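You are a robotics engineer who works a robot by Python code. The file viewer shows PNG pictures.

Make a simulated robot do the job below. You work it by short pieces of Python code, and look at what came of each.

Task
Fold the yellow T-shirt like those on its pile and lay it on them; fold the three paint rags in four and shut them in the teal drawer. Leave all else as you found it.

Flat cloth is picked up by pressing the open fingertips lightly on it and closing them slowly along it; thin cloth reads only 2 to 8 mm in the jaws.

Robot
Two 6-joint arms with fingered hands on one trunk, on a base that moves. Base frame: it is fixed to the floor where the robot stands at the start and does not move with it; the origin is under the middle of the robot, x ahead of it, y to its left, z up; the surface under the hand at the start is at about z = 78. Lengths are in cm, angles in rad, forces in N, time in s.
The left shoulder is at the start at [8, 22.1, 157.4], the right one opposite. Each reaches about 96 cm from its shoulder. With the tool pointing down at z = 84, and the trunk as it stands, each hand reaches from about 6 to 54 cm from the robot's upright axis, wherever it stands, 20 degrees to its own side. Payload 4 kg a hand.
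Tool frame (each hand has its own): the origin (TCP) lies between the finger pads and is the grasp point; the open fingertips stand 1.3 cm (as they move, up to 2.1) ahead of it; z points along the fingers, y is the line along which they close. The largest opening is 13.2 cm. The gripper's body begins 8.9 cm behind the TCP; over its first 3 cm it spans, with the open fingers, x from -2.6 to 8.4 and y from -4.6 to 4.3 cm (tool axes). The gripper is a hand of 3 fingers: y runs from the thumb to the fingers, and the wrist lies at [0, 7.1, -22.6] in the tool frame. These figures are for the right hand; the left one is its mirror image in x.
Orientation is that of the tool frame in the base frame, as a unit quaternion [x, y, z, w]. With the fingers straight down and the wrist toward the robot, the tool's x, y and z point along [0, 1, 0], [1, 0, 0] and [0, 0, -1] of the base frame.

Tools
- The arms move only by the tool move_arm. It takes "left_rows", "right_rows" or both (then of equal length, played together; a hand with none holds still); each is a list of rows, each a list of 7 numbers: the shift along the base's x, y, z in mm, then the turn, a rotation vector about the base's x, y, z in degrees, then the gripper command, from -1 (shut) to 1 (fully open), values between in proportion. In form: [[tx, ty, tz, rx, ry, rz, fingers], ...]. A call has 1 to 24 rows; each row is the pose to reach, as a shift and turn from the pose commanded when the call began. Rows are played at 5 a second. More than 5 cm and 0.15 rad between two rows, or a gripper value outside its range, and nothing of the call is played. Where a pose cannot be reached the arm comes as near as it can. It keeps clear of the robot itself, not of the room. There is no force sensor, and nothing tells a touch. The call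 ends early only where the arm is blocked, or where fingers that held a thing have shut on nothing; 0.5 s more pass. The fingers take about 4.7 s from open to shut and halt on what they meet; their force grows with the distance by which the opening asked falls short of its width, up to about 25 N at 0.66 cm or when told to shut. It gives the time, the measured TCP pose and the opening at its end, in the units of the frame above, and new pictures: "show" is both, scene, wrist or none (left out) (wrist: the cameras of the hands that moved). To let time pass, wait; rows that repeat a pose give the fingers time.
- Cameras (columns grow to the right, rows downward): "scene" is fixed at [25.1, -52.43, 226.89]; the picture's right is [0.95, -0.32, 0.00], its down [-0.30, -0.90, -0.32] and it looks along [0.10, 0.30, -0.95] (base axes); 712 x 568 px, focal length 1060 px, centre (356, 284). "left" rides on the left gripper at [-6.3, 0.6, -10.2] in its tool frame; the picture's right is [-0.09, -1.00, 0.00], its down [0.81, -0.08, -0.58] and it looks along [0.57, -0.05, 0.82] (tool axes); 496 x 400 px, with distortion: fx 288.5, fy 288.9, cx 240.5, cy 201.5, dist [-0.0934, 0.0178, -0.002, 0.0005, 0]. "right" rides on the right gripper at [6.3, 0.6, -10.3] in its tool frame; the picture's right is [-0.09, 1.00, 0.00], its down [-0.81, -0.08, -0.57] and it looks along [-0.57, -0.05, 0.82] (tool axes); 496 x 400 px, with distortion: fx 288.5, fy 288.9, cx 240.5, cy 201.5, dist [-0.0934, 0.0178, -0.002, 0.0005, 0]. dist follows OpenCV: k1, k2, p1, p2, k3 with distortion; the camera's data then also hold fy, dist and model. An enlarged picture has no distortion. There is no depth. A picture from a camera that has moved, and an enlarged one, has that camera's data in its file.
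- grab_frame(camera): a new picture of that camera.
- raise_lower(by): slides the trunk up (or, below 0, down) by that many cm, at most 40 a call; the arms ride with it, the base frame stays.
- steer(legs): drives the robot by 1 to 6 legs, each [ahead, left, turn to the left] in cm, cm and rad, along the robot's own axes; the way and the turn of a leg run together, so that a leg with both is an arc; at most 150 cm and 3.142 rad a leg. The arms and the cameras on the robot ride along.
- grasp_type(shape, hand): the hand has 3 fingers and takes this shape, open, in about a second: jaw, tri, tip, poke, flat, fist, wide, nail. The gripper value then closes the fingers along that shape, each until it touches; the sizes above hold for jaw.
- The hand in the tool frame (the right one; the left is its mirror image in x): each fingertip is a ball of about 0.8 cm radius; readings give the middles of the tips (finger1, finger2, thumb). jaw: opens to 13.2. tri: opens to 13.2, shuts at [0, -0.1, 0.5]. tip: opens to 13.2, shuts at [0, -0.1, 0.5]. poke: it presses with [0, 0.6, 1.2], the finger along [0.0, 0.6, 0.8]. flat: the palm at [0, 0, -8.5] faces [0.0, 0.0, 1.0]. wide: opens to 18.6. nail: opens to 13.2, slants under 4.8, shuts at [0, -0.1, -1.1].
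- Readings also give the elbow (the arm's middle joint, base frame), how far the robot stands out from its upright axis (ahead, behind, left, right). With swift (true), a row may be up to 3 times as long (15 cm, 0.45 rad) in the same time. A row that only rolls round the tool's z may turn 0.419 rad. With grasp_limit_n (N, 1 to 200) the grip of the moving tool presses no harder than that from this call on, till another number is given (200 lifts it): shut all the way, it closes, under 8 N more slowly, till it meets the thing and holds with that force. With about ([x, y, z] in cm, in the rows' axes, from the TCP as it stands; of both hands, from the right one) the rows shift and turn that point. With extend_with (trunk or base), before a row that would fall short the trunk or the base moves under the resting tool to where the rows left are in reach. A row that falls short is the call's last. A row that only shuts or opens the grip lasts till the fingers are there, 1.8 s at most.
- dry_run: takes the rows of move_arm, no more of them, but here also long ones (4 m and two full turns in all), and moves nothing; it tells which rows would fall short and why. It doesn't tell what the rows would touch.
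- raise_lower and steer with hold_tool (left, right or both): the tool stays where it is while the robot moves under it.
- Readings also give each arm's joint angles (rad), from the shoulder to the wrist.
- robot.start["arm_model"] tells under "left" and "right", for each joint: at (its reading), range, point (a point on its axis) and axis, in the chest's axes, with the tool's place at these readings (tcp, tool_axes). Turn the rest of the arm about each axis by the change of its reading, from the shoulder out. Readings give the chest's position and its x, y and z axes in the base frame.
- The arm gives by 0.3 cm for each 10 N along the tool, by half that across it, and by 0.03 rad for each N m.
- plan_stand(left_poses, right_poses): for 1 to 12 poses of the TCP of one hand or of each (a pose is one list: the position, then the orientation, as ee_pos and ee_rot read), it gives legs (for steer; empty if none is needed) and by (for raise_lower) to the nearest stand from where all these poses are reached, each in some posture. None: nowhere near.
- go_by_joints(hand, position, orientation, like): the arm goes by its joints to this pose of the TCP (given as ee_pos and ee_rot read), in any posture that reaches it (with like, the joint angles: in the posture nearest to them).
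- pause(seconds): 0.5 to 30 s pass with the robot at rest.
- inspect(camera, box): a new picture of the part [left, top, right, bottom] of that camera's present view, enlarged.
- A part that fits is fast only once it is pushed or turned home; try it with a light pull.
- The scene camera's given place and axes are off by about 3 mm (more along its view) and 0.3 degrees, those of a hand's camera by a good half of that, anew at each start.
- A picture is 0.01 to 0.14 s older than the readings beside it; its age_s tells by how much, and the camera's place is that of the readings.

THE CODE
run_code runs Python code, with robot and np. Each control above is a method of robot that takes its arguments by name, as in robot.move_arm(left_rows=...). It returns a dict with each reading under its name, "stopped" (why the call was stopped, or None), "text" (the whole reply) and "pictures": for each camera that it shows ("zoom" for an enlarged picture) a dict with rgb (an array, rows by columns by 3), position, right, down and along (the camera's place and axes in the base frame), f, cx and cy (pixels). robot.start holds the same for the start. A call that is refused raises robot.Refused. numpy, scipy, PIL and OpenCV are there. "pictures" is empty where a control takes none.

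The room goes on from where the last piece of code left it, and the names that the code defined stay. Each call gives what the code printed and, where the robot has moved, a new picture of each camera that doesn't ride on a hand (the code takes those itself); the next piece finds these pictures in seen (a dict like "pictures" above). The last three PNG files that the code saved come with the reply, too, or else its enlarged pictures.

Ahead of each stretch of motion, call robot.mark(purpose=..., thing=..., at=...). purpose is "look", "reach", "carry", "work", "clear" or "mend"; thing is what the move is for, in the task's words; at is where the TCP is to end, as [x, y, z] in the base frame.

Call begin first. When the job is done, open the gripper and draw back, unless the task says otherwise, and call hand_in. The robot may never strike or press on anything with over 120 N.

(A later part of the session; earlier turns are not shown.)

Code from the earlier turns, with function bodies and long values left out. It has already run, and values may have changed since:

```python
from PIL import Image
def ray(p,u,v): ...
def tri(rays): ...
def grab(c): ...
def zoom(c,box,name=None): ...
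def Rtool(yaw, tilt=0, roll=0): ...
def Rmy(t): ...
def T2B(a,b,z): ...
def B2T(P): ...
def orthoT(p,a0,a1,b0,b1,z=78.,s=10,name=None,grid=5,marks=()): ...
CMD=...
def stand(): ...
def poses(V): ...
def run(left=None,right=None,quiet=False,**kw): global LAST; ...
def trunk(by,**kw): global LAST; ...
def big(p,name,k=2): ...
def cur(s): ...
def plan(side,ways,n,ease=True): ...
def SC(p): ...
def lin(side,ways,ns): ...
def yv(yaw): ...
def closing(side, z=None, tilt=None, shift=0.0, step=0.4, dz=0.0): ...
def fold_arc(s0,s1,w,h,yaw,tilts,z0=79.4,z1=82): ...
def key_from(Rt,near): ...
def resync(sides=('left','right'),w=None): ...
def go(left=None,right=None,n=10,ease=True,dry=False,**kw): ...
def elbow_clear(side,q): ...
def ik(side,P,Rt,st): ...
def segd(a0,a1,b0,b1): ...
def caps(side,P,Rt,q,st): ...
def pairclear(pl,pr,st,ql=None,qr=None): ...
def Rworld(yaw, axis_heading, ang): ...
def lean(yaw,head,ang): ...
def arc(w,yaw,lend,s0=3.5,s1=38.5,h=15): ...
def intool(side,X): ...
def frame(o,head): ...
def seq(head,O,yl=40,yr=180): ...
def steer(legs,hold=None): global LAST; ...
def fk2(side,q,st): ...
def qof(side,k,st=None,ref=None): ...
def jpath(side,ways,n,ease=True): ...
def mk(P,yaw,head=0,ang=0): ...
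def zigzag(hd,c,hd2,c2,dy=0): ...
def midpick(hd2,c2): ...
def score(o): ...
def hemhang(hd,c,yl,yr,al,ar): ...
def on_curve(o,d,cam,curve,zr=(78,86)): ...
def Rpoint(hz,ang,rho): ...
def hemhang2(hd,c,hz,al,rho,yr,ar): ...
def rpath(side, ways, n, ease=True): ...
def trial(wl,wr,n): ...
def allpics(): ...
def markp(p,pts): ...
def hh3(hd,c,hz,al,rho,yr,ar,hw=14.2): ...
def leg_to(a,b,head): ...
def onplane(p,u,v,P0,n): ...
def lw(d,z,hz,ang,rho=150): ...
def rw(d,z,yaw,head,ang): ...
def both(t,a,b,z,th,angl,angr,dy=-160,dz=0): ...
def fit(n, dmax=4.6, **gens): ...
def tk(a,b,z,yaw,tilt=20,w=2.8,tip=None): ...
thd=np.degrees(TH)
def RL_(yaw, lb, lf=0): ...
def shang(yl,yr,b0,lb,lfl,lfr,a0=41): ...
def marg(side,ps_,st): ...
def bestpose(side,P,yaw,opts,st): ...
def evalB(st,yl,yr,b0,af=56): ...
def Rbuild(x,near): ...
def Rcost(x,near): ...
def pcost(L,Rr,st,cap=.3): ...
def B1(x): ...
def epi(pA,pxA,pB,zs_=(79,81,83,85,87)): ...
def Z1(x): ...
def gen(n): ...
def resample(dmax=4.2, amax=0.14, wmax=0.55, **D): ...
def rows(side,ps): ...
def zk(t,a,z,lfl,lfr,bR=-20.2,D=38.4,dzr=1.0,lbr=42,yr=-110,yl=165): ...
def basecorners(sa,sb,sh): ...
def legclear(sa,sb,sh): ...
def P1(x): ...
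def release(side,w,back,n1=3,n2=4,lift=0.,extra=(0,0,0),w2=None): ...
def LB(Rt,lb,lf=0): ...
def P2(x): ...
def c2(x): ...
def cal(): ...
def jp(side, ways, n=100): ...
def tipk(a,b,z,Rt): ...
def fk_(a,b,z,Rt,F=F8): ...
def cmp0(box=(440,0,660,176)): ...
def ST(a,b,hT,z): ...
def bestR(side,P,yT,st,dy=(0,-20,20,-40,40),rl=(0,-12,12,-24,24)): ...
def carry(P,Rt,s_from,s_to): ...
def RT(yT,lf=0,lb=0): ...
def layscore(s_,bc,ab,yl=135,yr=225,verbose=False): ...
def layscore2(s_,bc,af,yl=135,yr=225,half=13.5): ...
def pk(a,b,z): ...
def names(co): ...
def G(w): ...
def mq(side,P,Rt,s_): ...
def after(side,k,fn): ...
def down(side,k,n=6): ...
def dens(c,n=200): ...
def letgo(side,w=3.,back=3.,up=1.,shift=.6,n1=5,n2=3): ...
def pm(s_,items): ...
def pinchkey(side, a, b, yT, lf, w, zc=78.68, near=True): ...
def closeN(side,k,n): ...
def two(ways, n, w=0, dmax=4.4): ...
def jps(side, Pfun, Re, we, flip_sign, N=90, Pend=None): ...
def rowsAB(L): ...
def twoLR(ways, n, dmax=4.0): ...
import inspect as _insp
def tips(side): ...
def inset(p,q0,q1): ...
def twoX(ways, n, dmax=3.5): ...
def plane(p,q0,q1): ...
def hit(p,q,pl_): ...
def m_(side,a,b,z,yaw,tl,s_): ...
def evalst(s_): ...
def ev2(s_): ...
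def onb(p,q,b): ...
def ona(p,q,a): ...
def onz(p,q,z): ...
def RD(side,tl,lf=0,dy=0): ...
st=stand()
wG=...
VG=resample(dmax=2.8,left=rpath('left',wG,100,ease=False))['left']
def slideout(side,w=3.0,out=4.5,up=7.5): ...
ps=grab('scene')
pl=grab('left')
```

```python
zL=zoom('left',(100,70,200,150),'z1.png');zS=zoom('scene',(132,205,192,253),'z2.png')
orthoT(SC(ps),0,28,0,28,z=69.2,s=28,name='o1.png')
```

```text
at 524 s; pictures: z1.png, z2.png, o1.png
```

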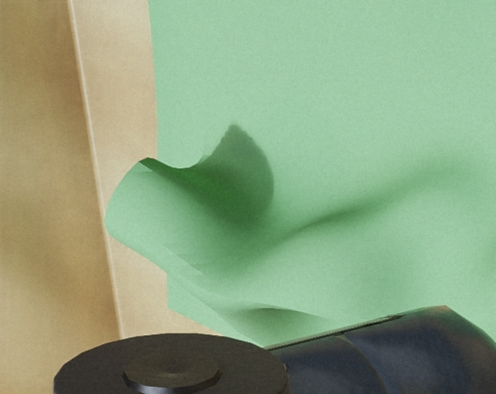

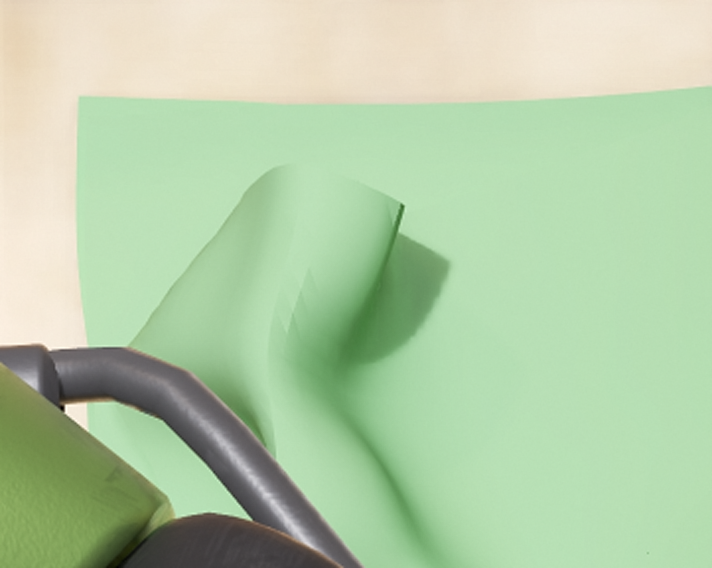

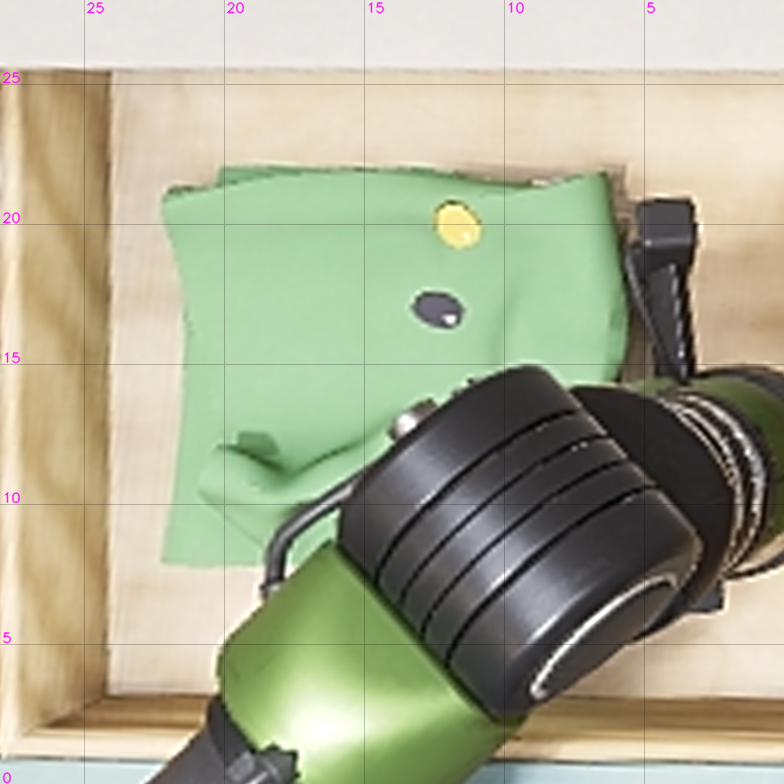

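```python
zSc=SC(zS)
for nm,a,b in(('tip',(141,159),(403,205)),('bend',(106,218),(275,168)),('corner below',(168,311),(78,96)),('shadow tip',(232,124),(450,261))):
    X,e=tri([ray(zL,*a),ray(zSc,*b)]);print(nm,B2T(X).round(2),np.round(e,2))
def enh(p,name,lo=None,hi=None):
    g=p['rgb'].astype(float);y=g[...,1];lo=np.percentile(y,3) if lo is None else lo;hi=np.percentile(y,90) if hi is None else hi
    Image.fromarray(np.clip((g-lo)/(hi-lo)*230,0,255).astype('uint8')).save(name)
enh(zS,'z2.png',170,235);enh(zL,'z1.png',110,215)
```

```text
tip [12.53 19.07 71.59] [0.03 0.03]
bend [11.13 19.73 71.94] [0.19 0.19]
corner below [ 7.8  22.34 68.73] [0.04 0.04]
shadow tip [12.74 19.15 69.25] [0.06 0.06]
at 524 s; pictures: z2.png, z1.png
```

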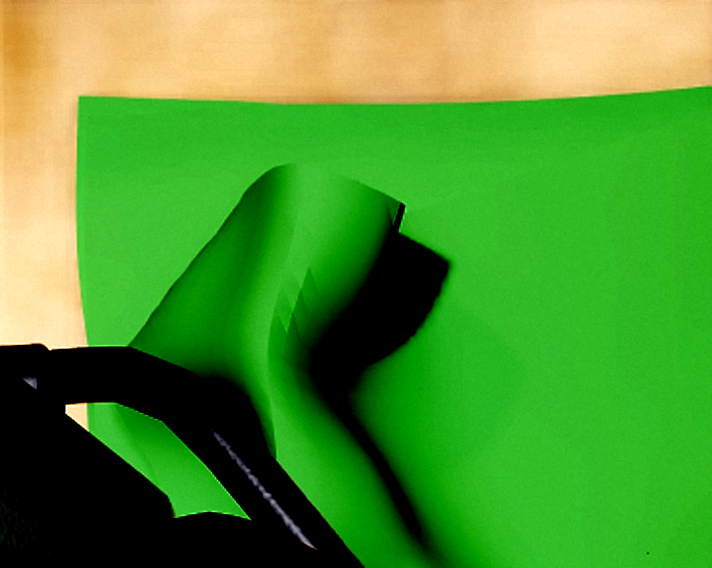

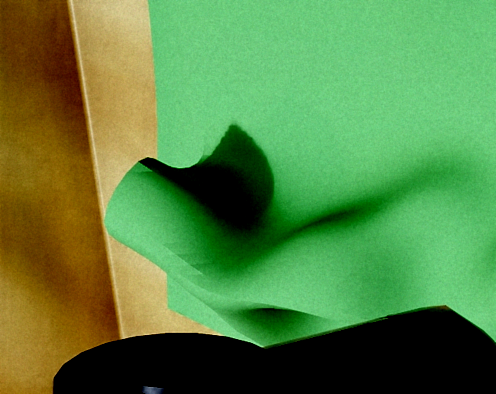

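```python
st=stand()
for ch in(143.5,142,140.5,139):
    s_=(*st[:3],ch);print(ch,'pinch',mq('right',T2B(38.2,-36.4,79.27),Rtool(-81+thd,1.5,0),s_))
    for p in((37.5,-34,96),(29,-29,96),(18.5,-26,95.3),(14.5,-25.3,87),(14.3,-20.5,82)):
        o=[(mq('right',T2B(*p),RD('right',tl,lf,dy),s_)[0],tl,lf,dy) for tl in(0,10,20) for lf in(0,7,14) for dy in(0,-8)]
        print('  ',p,sorted(o)[::-1][:5])
```

```text
143.5 pinch (0.14, [0.5, 0.7, 0.0, 0.5, 0.5, -1.6, 0.9])
   (37.5, -34, 96) [(0.23, 20, 14, -8), (0.18, 10, 14, -8), (0.15, 20, 14, 0), (0.15, 20, 7, -8), (0.14, 0, 14, -8)]
   (29, -29, 96) [(0.19, 20, 14, -8), (0.13, 10, 14, -8), (0.1, 20, 14, 0), (0.09, 20, 7, -8), (0.08, 0, 14, -8)]
   (18.5, -26, 95.3) [(0.21, 20, 14, -8), (0.12, 10, 14, -8), (0.11, 20, 14, 0), (0.09, 20, 7, -8), (0.04, 0, 14, -8)]
   (14.5, -25.3, 87) [(0.22, 20, 0, -8), (0.16, 20, 7, 0), (0.14, 10, 7, 0), (0.14, 10, 7, -8), (0.13, 20, 0, 0)]
   (14.3, -20.5, 82) [(0.27, 20, 0, 0), (0.25, 10, 0, 0), (0.24, 20, 0, -8), (0.24, 0, 0, -8), (0.22, 10, 0, -8)]
142 pinch (0.29, [0.5, 0.7, 0.0, 0.6, 0.5, -1.7, 0.9])
   (37.5, -34, 96) [(0.2, 20, 14, -8), (0.15, 10, 14, -8), (0.11, 20, 14, 0), (0.11, 20, 7, -8), (0.11, 0, 14, -8)]
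   (29, -29, 96) [(0.15, 20, 14, -8), (0.09, 10, 14, -8), (0.06, 20, 14, 0), (0.05, 20, 7, -8), (0.05, 0, 14, -8)]
   (18.5, -26, 95.3) [(0.16, 20, 14, -8), (0.08, 10, 14, -8), (0.06, 20, 14, 0), (0.04, 20, 7, -8), (0.0, 0, 14, -8)]
   (14.5, -25.3, 87) [(0.18, 20, 0, -8), (0.17, 20, 7, 0), (0.15, 10, 7, -8), (0.13, 20, 7, -8), (0.1, 10, 7, 0)]
   (14.3, -20.5, 82) [(0.27, 20, 0, 0), (0.24, 20, 0, -8), (0.22, 10, 0, 0), (0.22, 10, 0, -8), (0.22, 0, 0, -8)]
140.5 pinch (0.26, [0.5, 0.7, 0.0, 0.7, 0.5, -1.7, 1.0])
   (37.5, -34, 96) [(0.16, 20, 14, -8), (0.12, 10, 14, -8), (0.09, 0, 14, -8), (0.08, 20, 14, 0), (0.08, 20, 7, -8)]
   (29, -29, 96) [(0.11, 20, 14, -8), (0.06, 10, 14, -8), (0.02, 20, 14, 0), (0.02, 0, 14, -8), (0.01, 20, 7, -8)]
   (18.5, -26, 95.3) [(0.12, 20, 14, -8), (0.04, 10, 14, -8), (0.02, 20, 14, 0), (-0.0, 20, 7, -8), (-0.03, 0, 14, -8)]
   (14.5, -25.3, 87) [(0.16, 20, 7, 0), (0.15, 10, 7, -8), (0.14, 20, 7, -8), (0.14, 20, 0, -8), (0.11, 0, 14, -8)]
   (14.3, -20.5, 82) [(0.25, 20, 0, 0), (0.24, 20, 0, -8), (0.22, 10, 0, -8), (0.19, 20, 7, 0), (0.19, 0, 0, -8)]
139 pinch (0.2, [0.5, 0.6, 0.0, 0.8, 0.6, -1.8, 1.0])
   (37.5, -34, 96) [(0.12, 20, 14, -8), (0.09, 10, 14, -8), (0.06, 0, 14, -8), (0.04, 20, 14, 0), (0.04, 20, 7, -8)]
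   (29, -29, 96) [(0.06, 20, 14, -8), (0.02, 10, 14, -8), (-0.0, 0, 14, -8), (-0.02, 20, 14, 0), (-0.03, 20, 7, -8)]
   (18.5, -26, 95.3) [(0.07, 20, 14, -8), (-0.0, 10, 14, -8), (-0.03, 20, 14, 0), (-0.05, 20, 7, -8), (-0.06, 0, 14, -8)]
   (14.5, -25.3, 87) [(0.15, 20, 7, -8), (0.12, 20, 7, 0), (0.11, 10, 7, -8), (0.09, 20, 0, -8), (0.09, 10, 14, 0)]
   (14.3, -20.5, 82) [(0.24, 20, 0, -8), (0.22, 10, 0, -8), (0.2, 20, 0, 0), (0.19, 20, 7, 0), (0.17, 20, 7, -8)]
at 524 s; pictures: none, as the robot has not moved
```

```python
kB=[*T2B(38.0,-36.3,79.27),-81.5+thd,2,0,3.7]
Dl=rpath('left',[(.35,T2B(15,10,85),RD('left',22,4),3.2),(1,T2B(27,31,88),RD('left',8,12),3.2)],60,ease=False)
Vl=resample(left=Dl)['left'];n=len(Vl);Vr=down('right',kB,n);print(n)
robot.mark(purpose='reach',thing='blue paint rag: its middle',at=list(map(float,kB[:3])))
r=go(Vl,Vr)
print([B2T(t).round(2).tolist() for t in tips('right')])
ps=grab('scene');pr=grab('right');big(pr,'r.png');zG=zoom('scene',(80,160,290,340),'z1.png')
```

```text
9
left margin,jump (0.27, 0.17) step [4.2, 0.072]
right margin,jump (0.21, 0.09) step [0.78, 0.043]
t 527.2 stopped None stand (-20.42, 8.8, -0.204, 143.51)
  left [32.88 24.6  87.84] T [26.9 31.  87.8] err [-0.06  0.01 -0.16] [0.3 0.2 0.1] w 3.19 [[-1.22, 2.41, 0.55], [1.21, 2.32, 0.5], [0.0, -2.55, 0.49]] q [0.23, -0.026, 0.0, 1.848, 0.593, -1.74, 1.391]
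  right [ 29.51 -43.5   79.6 ] T [ 38.  -36.3  79.6] err [0.04 0.01 0.33] [0.1 0.  0. ] w 3.74 [[1.21, 2.65, 0.49], [-1.18, 2.81, 0.53], [0.05, -2.73, 0.39]] q [0.442, 0.689, 0.0, 0.557, 0.541, -1.644, 0.913]
[[39.63, -38.74, 79.2], [37.29, -39.25, 79.17], [37.68, -33.59, 79.12]]
at 527 s; pictures: scene, r.png, z1.png
```

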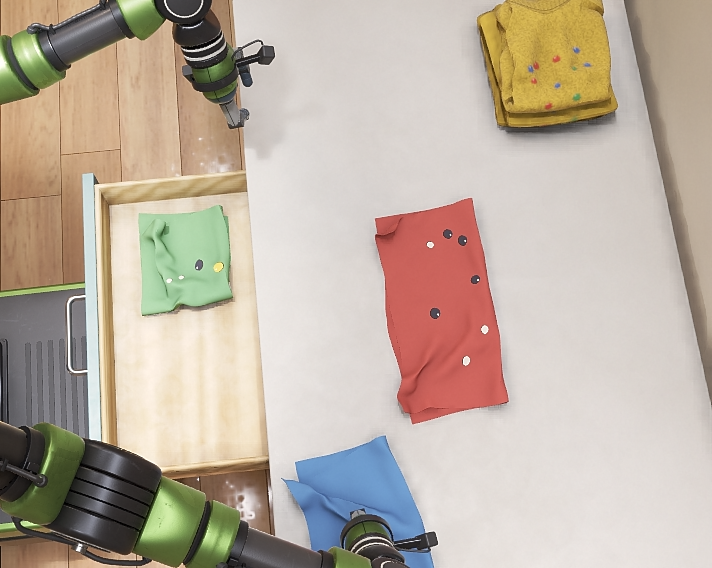

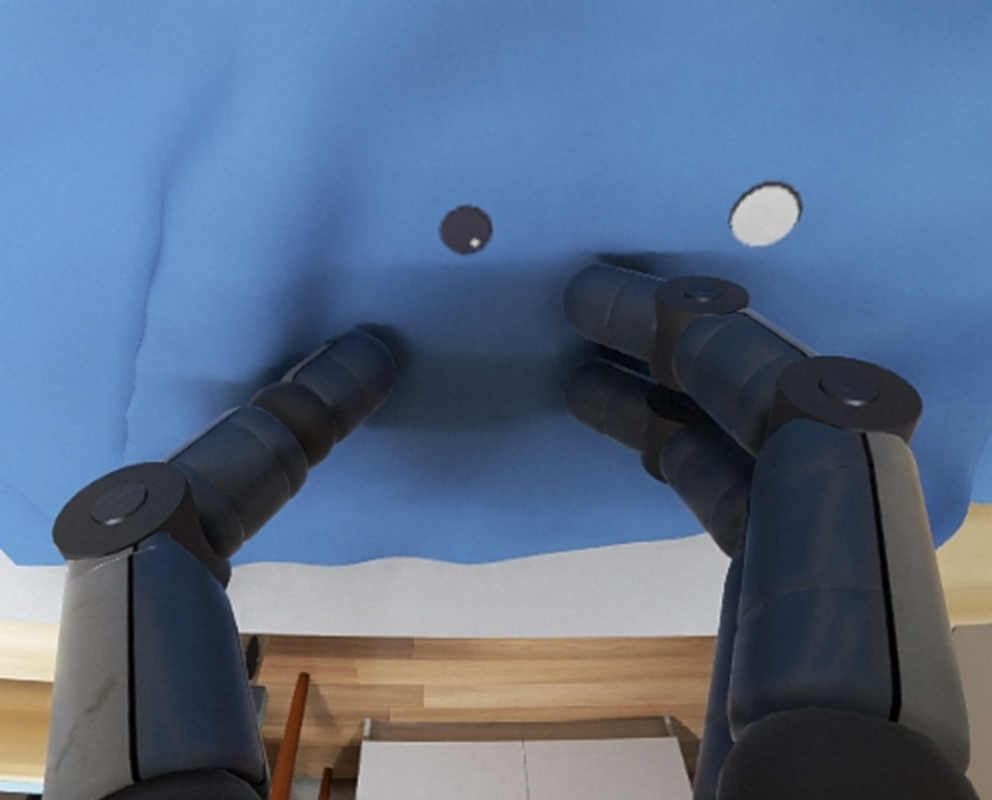

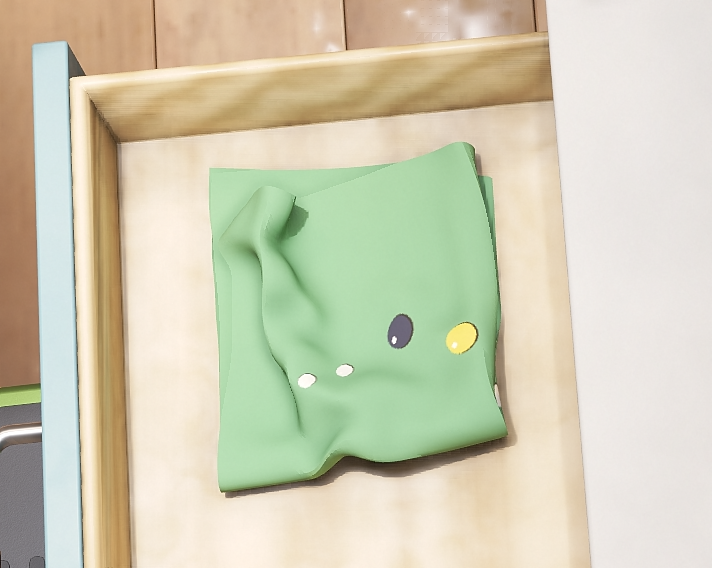

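```python
r=go(right=closing('right'))
ps=grab('scene');pr=grab('right');big(pr,'r.png');zG=zoom('scene',(270,420,460,568),'z1.png')
```

```text
right margin,jump (0.21, 0.04) step [0.0, 0.0]
t 531.8 stopped None stand (-20.42, 8.8, -0.204, 143.51)
  left [32.91 24.55 87.84] T [27.  31.  87.8] err [-0.03 -0.04 -0.16] [0.3 0.2 0.1] w 3.19 [[-1.22, 2.41, 0.55], [1.21, 2.32, 0.5], [0.0, -2.55, 0.49]] q [0.23, -0.028, 0.0, 1.852, 0.593, -1.742, 1.391]
  right [ 29.47 -43.52  79.25] T [ 38.  -36.3  79.2] err [-0.   -0.01 -0.02] [-0.4  0.2 -0.1] w 0.73 [[1.13, 0.6, 0.29], [-1.25, 0.68, 0.32], [0.01, -0.41, 0.03]] q [0.44, 0.681, 0.0, 0.565, 0.534, -1.635, 0.916]
at 532 s; pictures: scene, r.png, z1.png
```

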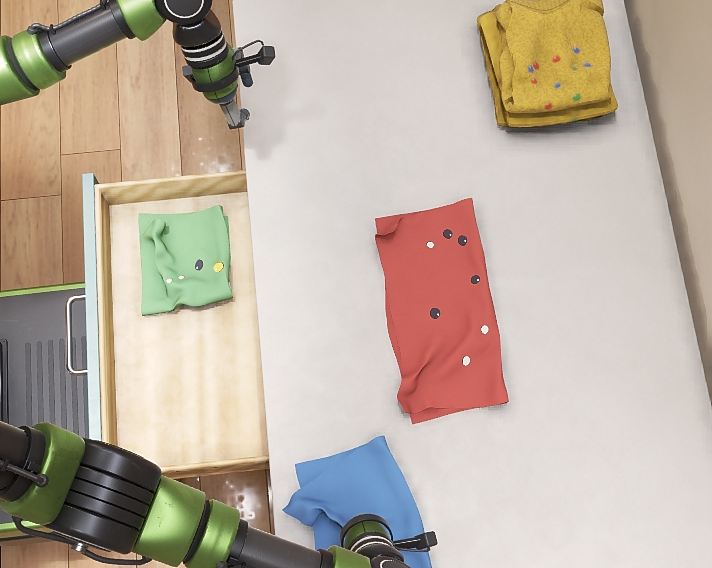

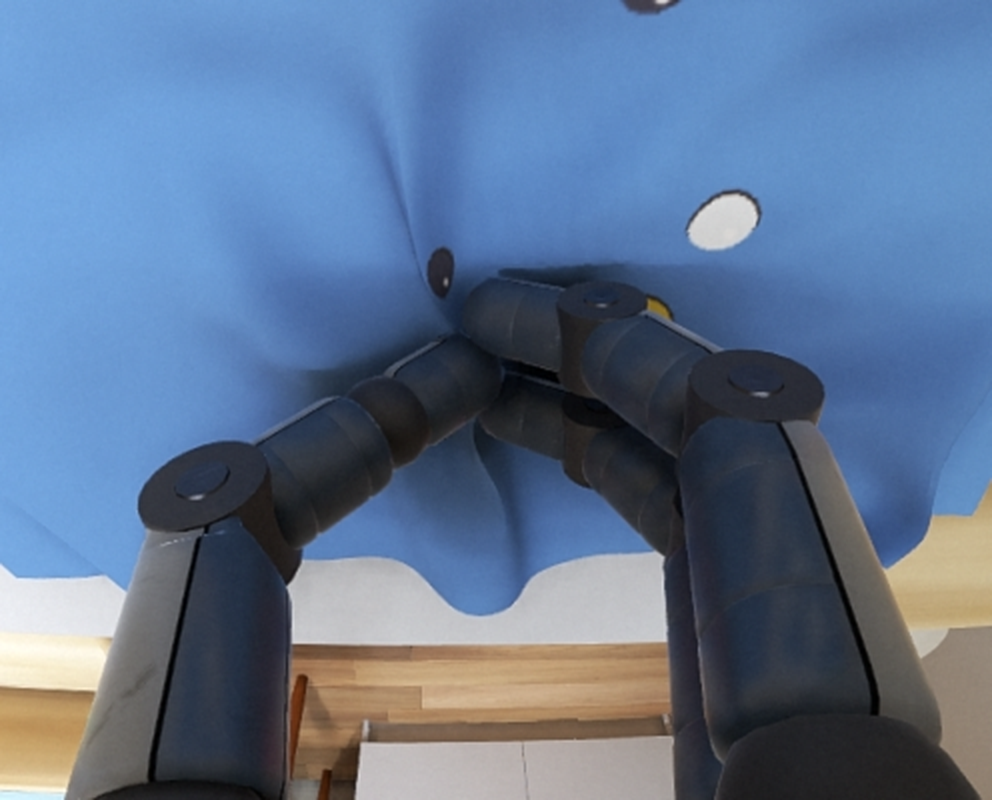

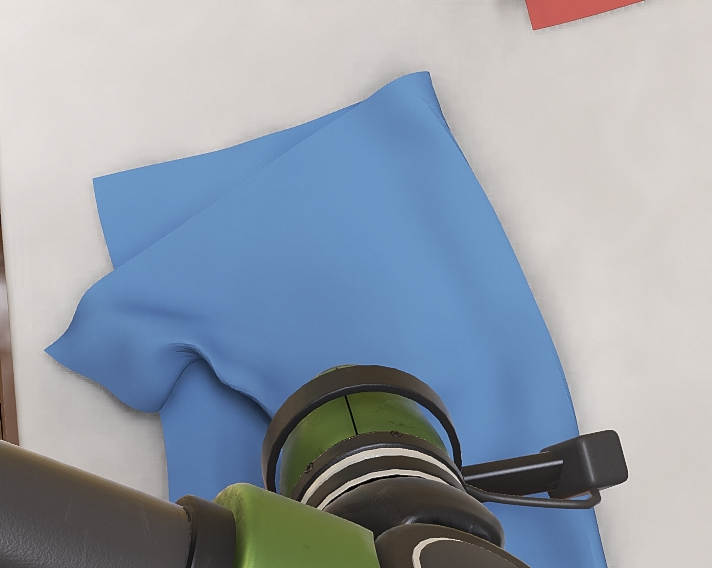

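```python
orthoT(pr,22,48,-58,-18,z=78.25,s=22,name='o1.png');z1=zoom('right',(396,170,496,310),'z1.png');z2=zoom('right',(160,200,330,330),'z2.png')
```

```text
at 532 s; pictures: o1.png, z1.png, z2.png
```

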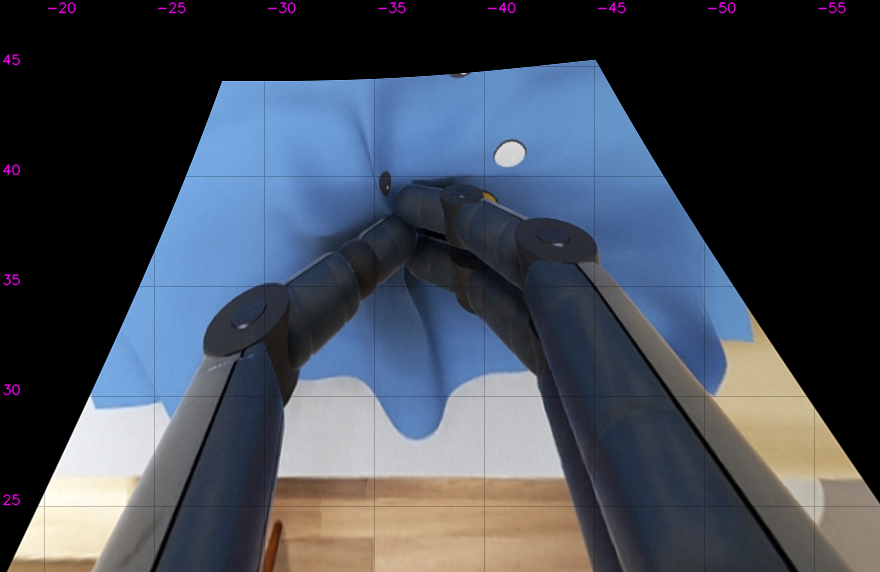

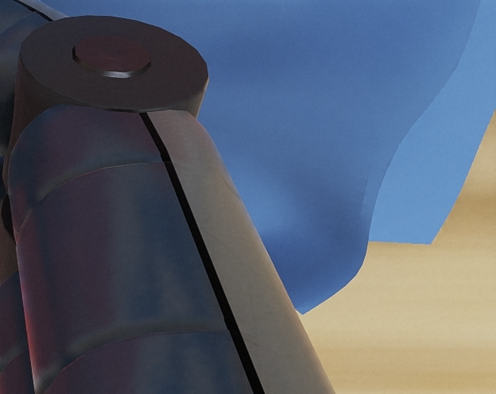

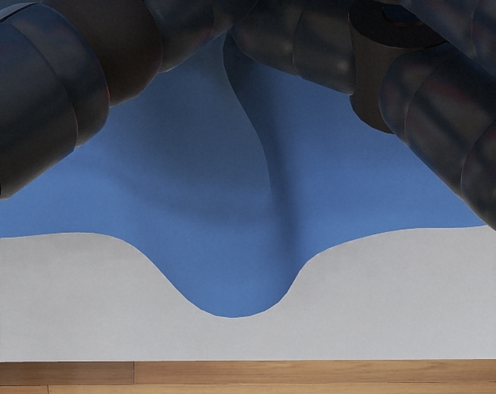

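```python
robot.mark(purpose='mend',thing='blue paint rag: pinch both layers',at=list(map(float,kB[:3])))
k1=list(kB);k1[6]=5.0;k1[2]=79.42
k2=list(k1);k2[2]=79.0;k2[4]=2.0
r=go(right=lin('right',[k1,k2],[9,2]))
ps=grab('scene');pr=grab('right');orthoT(pr,22,48,-58,-18,z=78.25,s=22,name='o1.png');zG=zoom('scene',(270,420,460,568),'z1.png')
print([B2T(t).round(2).tolist() for t in tips('right')])
```

```text
right margin,jump (0.18, 0.04) step [0.21, 0.0]
t 535.3 stopped None stand (-20.42, 8.8, -0.204, 143.52)
  left [32.87 24.61 87.87] T [26.9 31.  87.9] err [-0.07  0.02 -0.13] [0.3 0.1 0.1] w 3.19 [[-1.22, 2.41, 0.55], [1.21, 2.32, 0.5], [0.0, -2.55, 0.49]] q [0.23, -0.028, 0.0, 1.85, 0.593, -1.74, 1.391]
  right [ 29.53 -43.48  79.29] T [ 38.1 -36.3  79.3] err [0.06 0.03 0.29] [-0.2  0.1 -0.1] w 2.64 [[1.21, 1.4, 0.34], [-1.21, 1.45, 0.25], [0.05, -1.87, 0.05]] q [0.44, 0.691, 0.0, 0.545, 0.539, -1.628, 0.909]
[[39.45, -37.48, 79.0], [37.07, -37.88, 79.1], [37.83, -34.4, 79.17]]
at 535 s; pictures: scene, o1.png, z1.png
```

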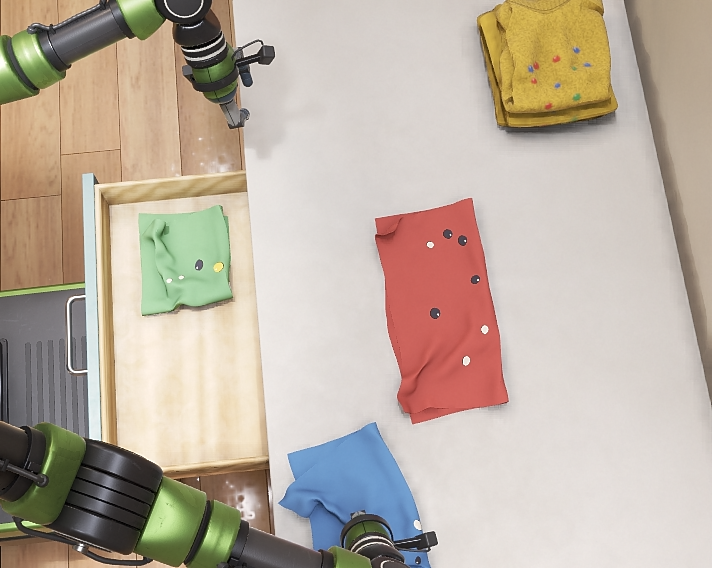

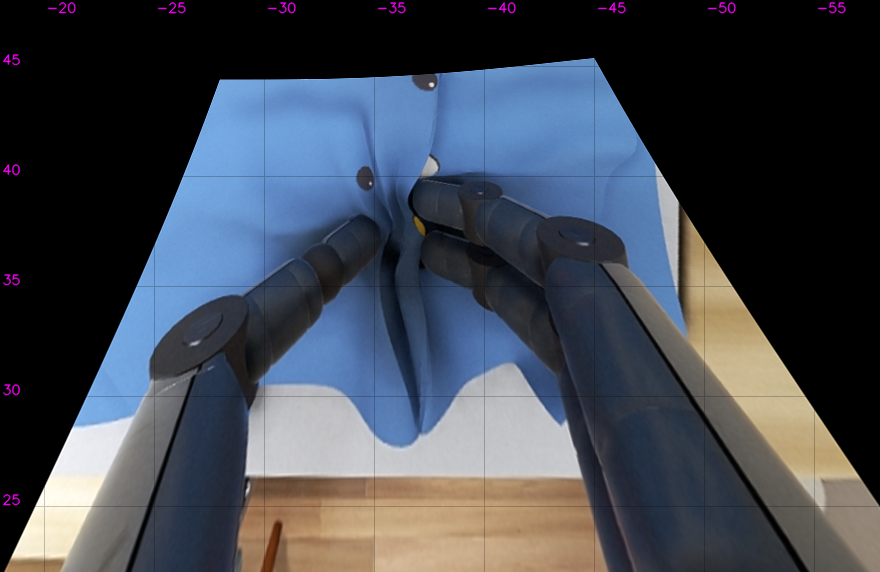

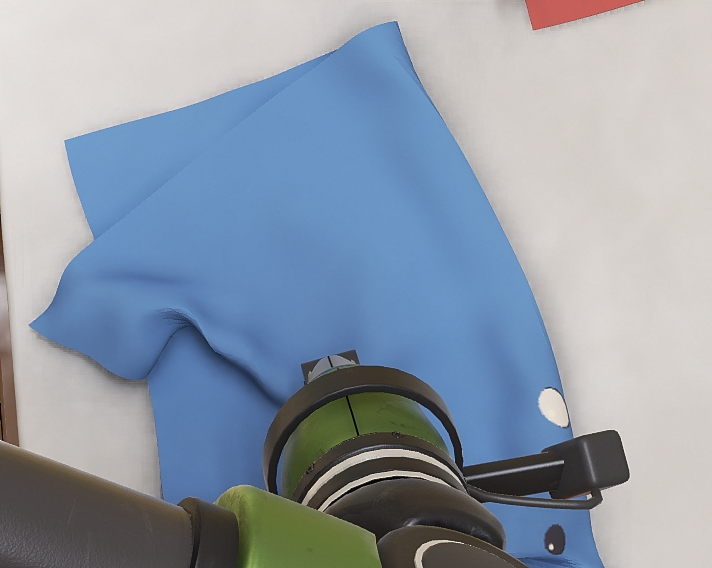

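```python
print(r['text']);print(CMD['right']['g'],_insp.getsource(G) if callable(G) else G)
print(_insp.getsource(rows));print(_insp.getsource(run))
pr=grab('right');big(pr,'r.png');z2=zoom('right',(150,90,350,330),'z2.png')
```

```text
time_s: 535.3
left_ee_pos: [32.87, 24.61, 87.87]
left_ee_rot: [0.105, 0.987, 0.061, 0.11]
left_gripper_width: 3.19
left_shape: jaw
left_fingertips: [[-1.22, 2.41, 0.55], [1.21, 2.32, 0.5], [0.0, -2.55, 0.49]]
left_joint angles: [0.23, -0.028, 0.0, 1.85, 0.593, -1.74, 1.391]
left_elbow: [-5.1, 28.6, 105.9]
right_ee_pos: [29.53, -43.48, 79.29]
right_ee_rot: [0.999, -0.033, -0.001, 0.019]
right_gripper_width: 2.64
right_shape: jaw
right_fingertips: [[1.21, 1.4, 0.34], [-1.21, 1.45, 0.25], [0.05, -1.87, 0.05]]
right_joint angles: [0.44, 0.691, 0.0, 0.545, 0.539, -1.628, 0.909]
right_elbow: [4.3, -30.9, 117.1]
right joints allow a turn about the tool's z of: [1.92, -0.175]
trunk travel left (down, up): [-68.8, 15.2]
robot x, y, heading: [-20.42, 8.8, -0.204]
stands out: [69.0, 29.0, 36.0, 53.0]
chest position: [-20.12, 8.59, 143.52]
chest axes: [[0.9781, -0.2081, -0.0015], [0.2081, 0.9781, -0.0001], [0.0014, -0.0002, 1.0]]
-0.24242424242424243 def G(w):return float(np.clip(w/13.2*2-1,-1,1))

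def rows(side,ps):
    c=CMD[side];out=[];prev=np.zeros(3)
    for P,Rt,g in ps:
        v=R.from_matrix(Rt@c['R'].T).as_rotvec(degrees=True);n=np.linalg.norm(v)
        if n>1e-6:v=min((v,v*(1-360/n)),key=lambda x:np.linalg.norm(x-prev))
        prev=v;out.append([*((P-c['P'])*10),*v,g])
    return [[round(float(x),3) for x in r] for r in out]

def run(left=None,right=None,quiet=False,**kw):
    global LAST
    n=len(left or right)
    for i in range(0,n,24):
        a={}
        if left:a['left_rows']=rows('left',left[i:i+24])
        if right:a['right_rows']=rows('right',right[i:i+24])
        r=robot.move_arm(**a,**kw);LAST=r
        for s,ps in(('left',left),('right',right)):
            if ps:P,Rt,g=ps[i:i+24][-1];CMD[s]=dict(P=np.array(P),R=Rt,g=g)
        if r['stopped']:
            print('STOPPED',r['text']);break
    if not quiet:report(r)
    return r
at 535 s; pictures: r.png, z2.png
```

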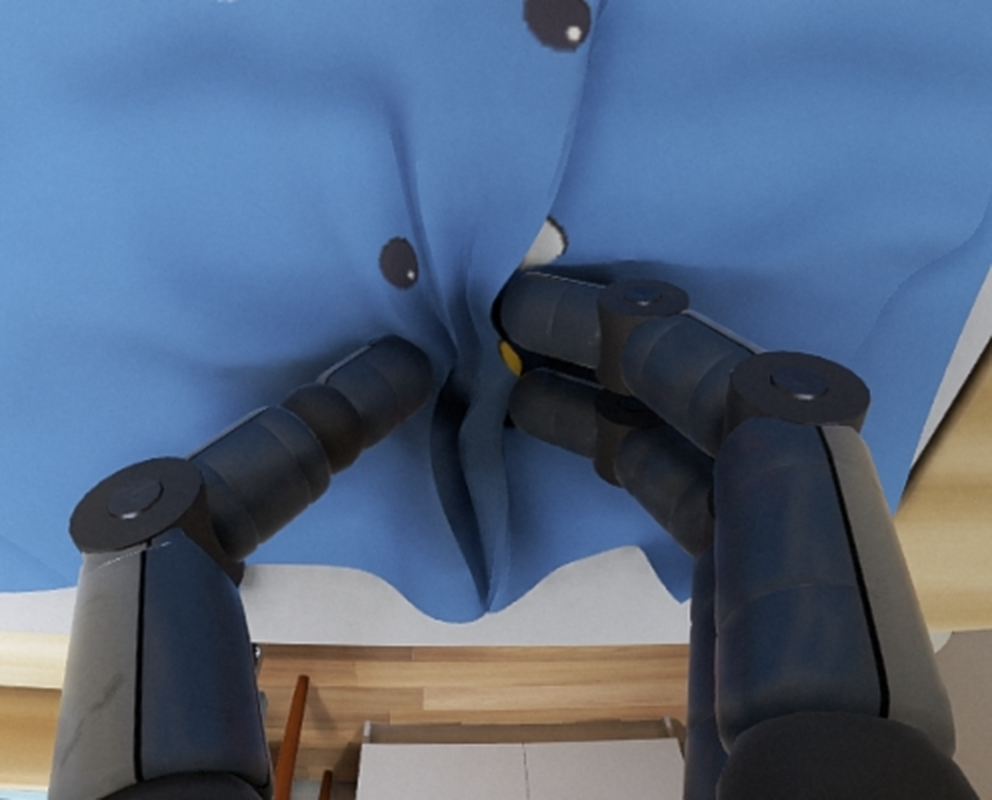

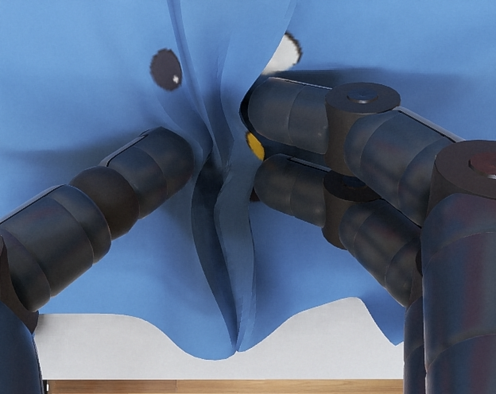

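```python
k=[*T2B(37.3,-35.3,85.5),-82+thd,2,0,5.0]
k1=list(cur('right'));k1[2]=80.2
r=go(right=plan('right',[(.35,k1),(1,k)],6))
ps=grab('scene');pr=grab('right');orthoT(pr,22,50,-56,-14,z=78.4,s=22,name='o1.png');zG=zoom('scene',(270,410,460,568),'z1.png');big(pr,'r.png')
```

```text
right margin,jump (0.13, 0.13) step [2.05, 0.004]
t 536.9 stopped None stand (-20.42, 8.8, -0.204, 143.51)
  left [32.91 24.56 87.84] T [27.  31.  87.8] err [-0.03 -0.03 -0.16] [0.3 0.2 0.1] w 3.19 [[-1.22, 2.41, 0.55], [1.21, 2.32, 0.5], [0.0, -2.55, 0.49]] q [0.23, -0.028, 0.0, 1.852, 0.593, -1.742, 1.393]
  right [ 28.98 -42.35  85.38] T [ 37.3 -35.3  85.4] err [-0.02  0.04 -0.12] [-0.3  0.2 -0. ] w 4.95 [[1.23, 3.34, 0.51], [-1.26, 3.3, 0.42], [0.02, -3.4, 0.41]] q [0.429, 0.541, 0.0, 0.997, 0.572, -1.876, 1.087]
at 537 s; pictures: scene, o1.png, z1.png, r.png
```

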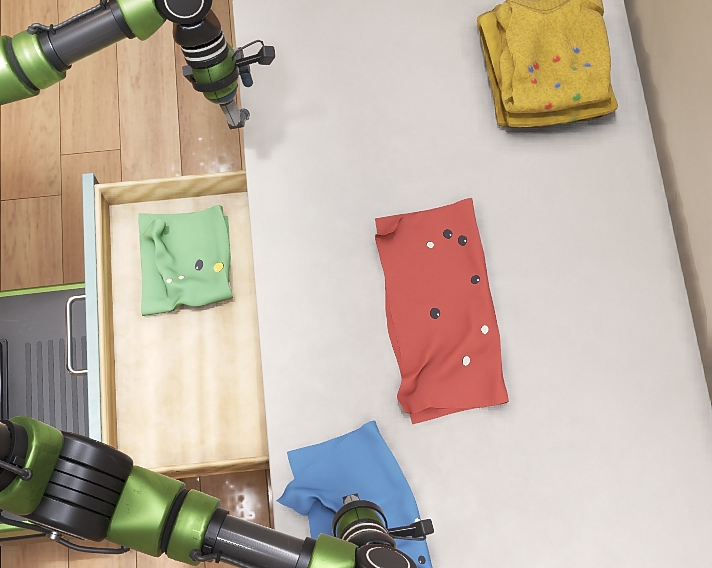

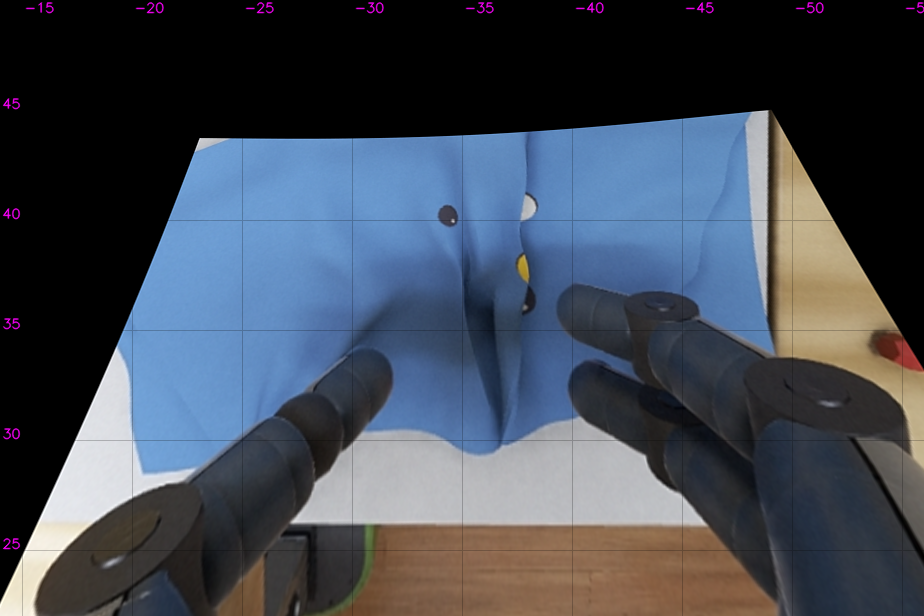

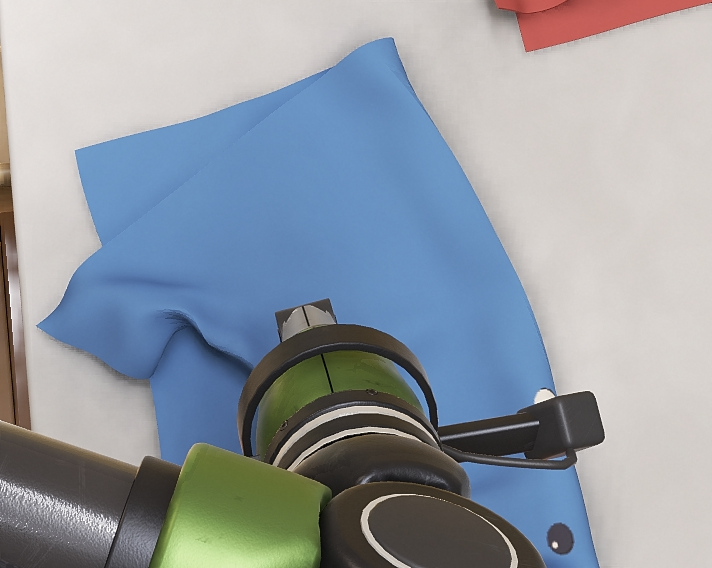

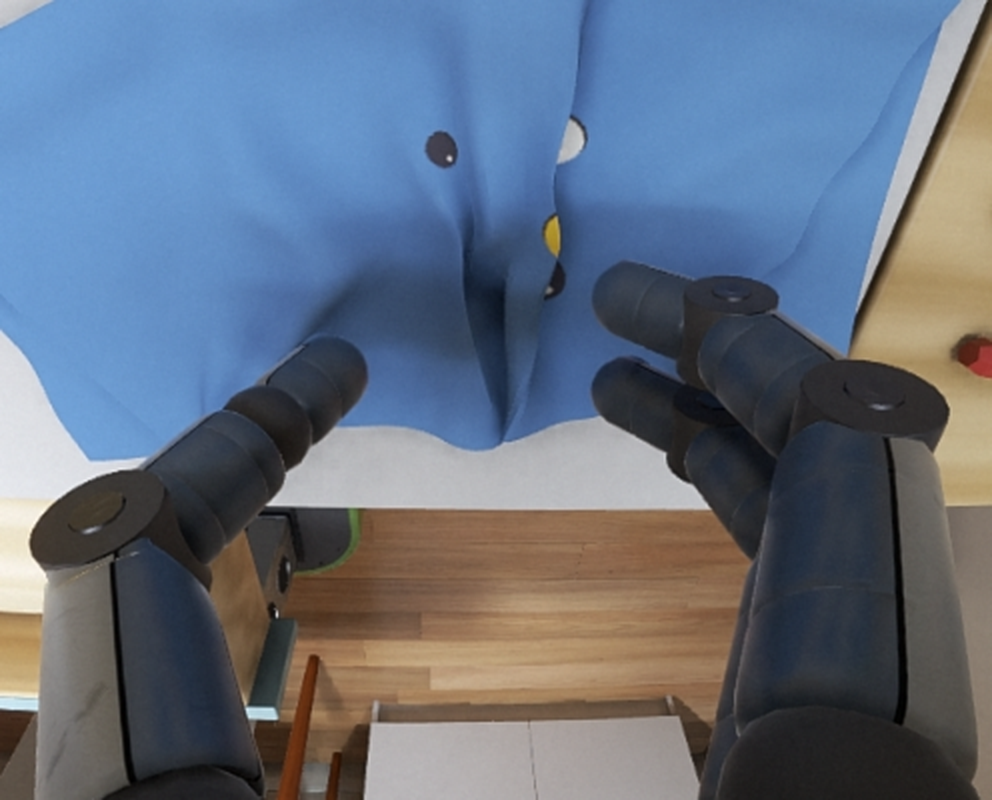

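```python
zB=zoom('scene',(268,440,378,528),'z1.png')
q=SC(zB);orthoT(q,23,40,-34,-16,z=78.5,s=40,name='o1.png',grid=2)
zl=zoom('left',(300,0,496,200),'z2.png')
```

```text
at 537 s; pictures: z1.png, o1.png, z2.png
```

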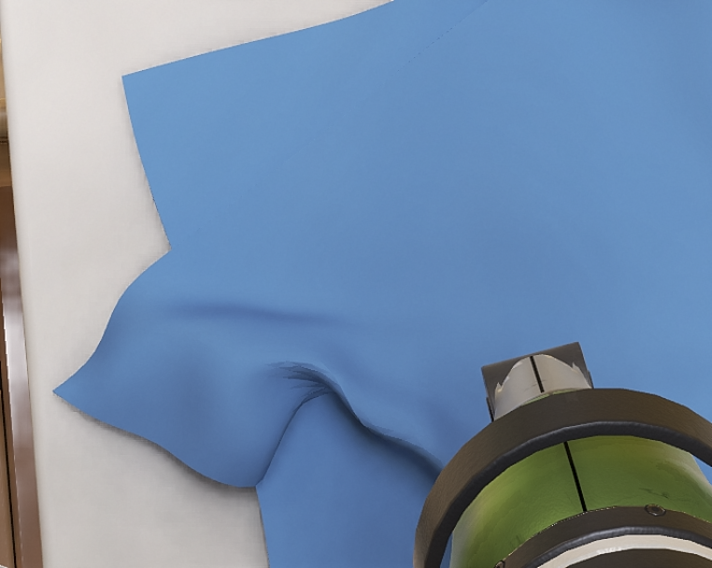

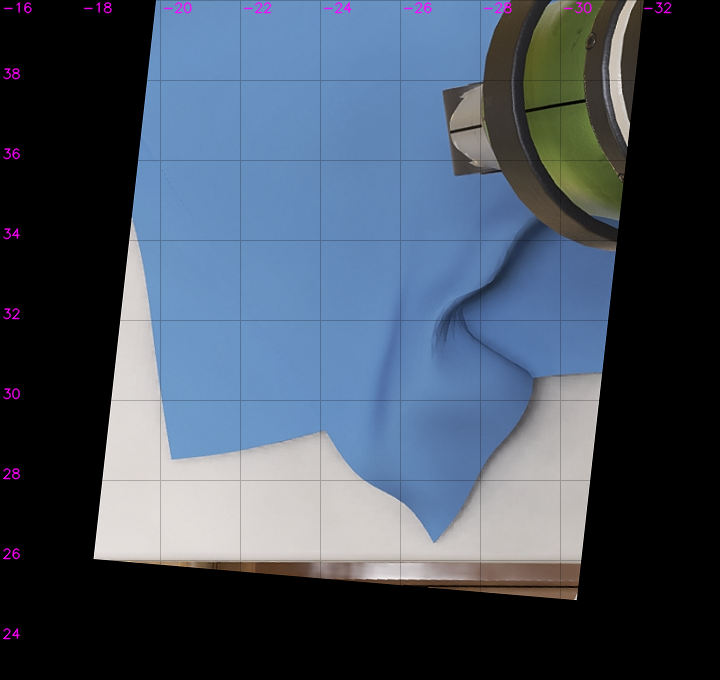

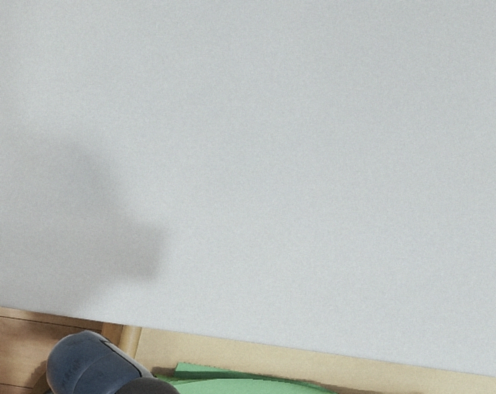

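```python
zR=zoom('scene',(300,185,590,435),None);orthoT(SC(zR),38,66,-23,19,z=78.4,s=20,name='o1.png')
st=stand()
for ch in(122,124,126,128):
    print(ch,[mq('right',T2B(52.3,-1.7,79.2),Rtool(y+thd,2,0),(*st[:3],ch)) for y in(-90,-93)])
print([ (lf,mq('left',T2B(44,33,106.5),RT(95,lf),st)[0],mq('right',T2B(51,-2,103),RT(-91,lf-15),st)[0]) for lf in(15,25,35,45)])
```

```text
122 [(0.44, [-0.1, 0.9, 0.0, 0.7, 0.7, -1.6, 1.7]), (0.47, [-0.1, 0.9, 0.0, 0.8, 0.6, -1.5, 1.8])]
124 [(0.37, [-0.1, 0.9, 0.0, 0.7, 0.7, -1.5, 1.7]), (0.41, [-0.1, 0.9, 0.0, 0.7, 0.6, -1.5, 1.8])]
126 [(0.29, [-0.1, 0.9, 0.0, 0.6, 0.7, -1.5, 1.7]), (0.33, [-0.1, 0.9, 0.0, 0.6, 0.7, -1.4, 1.7])]
128 [(0.17, [-0.1, 1.0, 0.0, 0.5, 0.7, -1.4, 1.6]), (0.22, [-0.1, 0.9, 0.0, 0.5, 0.7, -1.4, 1.7])]
[(15, 0.11, 0.36), (25, 0.22, 0.41), (35, 0.35, 0.5), (45, 0.49, 0.62)]
at 537 s; pictures: o1.png
```

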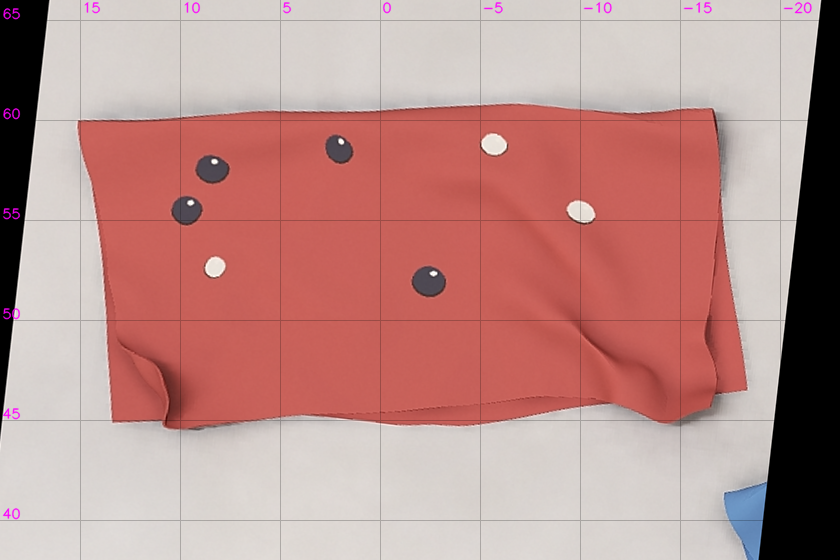

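```python
Dr=rpath('right',[(.5,T2B(45,-20,96),RT(-85,7),4.8),(1,T2B(51,-1.8,103.5),RT(-86,6),4.6)],60,ease=False)
Dl=rpath('left',[(1,T2B(42,33,106.5),RT(95,35),3.2)],60,ease=False)
V=resample(left=Dl,right=Dr);print(len(V['left']),pairclear(poses(V['left']),poses(V['right']),st))
robot.mark(purpose='reach',thing='red paint rag: its middle',at=list(map(float,T2B(52.4,-1.7,79.25))))
r=go(V['left'],V['right'])
r=trunk(-19.5);cal()
ps=grab('scene');pr=grab('right');orthoT(pr,38,62,-23,19,z=78.4,s=20,name='o1.png')
```

```text
11 ((25.5, 10, 'f2', 'f2'), 0.26, 0.12)
left margin,jump (0.26, 0.03) step [2.43, 0.045]
right margin,jump (0.12, 0.08) step [4.07, 0.027]
t 540.6 stopped None stand (-20.42, 8.8, -0.204, 143.51)
  left [ 48.08  23.42 106.32] T [ 42.   33.1 106.3] err [ 0.05  0.04 -0.18] [ 0.2  0.3 -0.1] w 3.19 [[-1.22, 2.41, 0.55], [1.21, 2.32, 0.5], [0.0, -2.55, 0.49]] q [0.312, 0.278, 0.0, 1.895, 0.869, -1.695, 1.445]
  right [ 49.37 -12.46 103.45] T [ 50.9  -1.7 103.4] err [-0.1   0.08 -0.05] [-0.2  0.3 -0.2] w 4.64 [[1.22, 3.1, 0.52], [-1.27, 3.1, 0.52], [-0.01, -3.28, 0.44]] q [-0.141, 0.785, 0.0, 1.087, 0.682, -1.676, 1.754]
t 543.7 stopped None stand (-20.42, 8.8, -0.204, 123.95)
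  left [48.   23.43 86.85] T [42.  33.  86.8] err [-0.03  0.05 -0.15] [ 0.2  0.3 -0.1] w 3.19 [[-1.22, 2.41, 0.55], [1.21, 2.32, 0.5], [0.0, -2.55, 0.49]] q [0.312, 0.279, 0.0, 1.897, 0.869, -1.696, 1.447]
  right [ 49.37 -12.5   84.04] T [50.9 -1.8 84. ] err [-0.1   0.04  0.04] [-0.2  0.3 -0.2] w 4.64 [[1.22, 3.1, 0.52], [-1.27, 3.1, 0.52], [-0.01, -3.28, 0.44]] q [-0.141, 0.789, 0.0, 1.084, 0.682, -1.677, 1.756]
at 544 s; pictures: scene, o1.png
```

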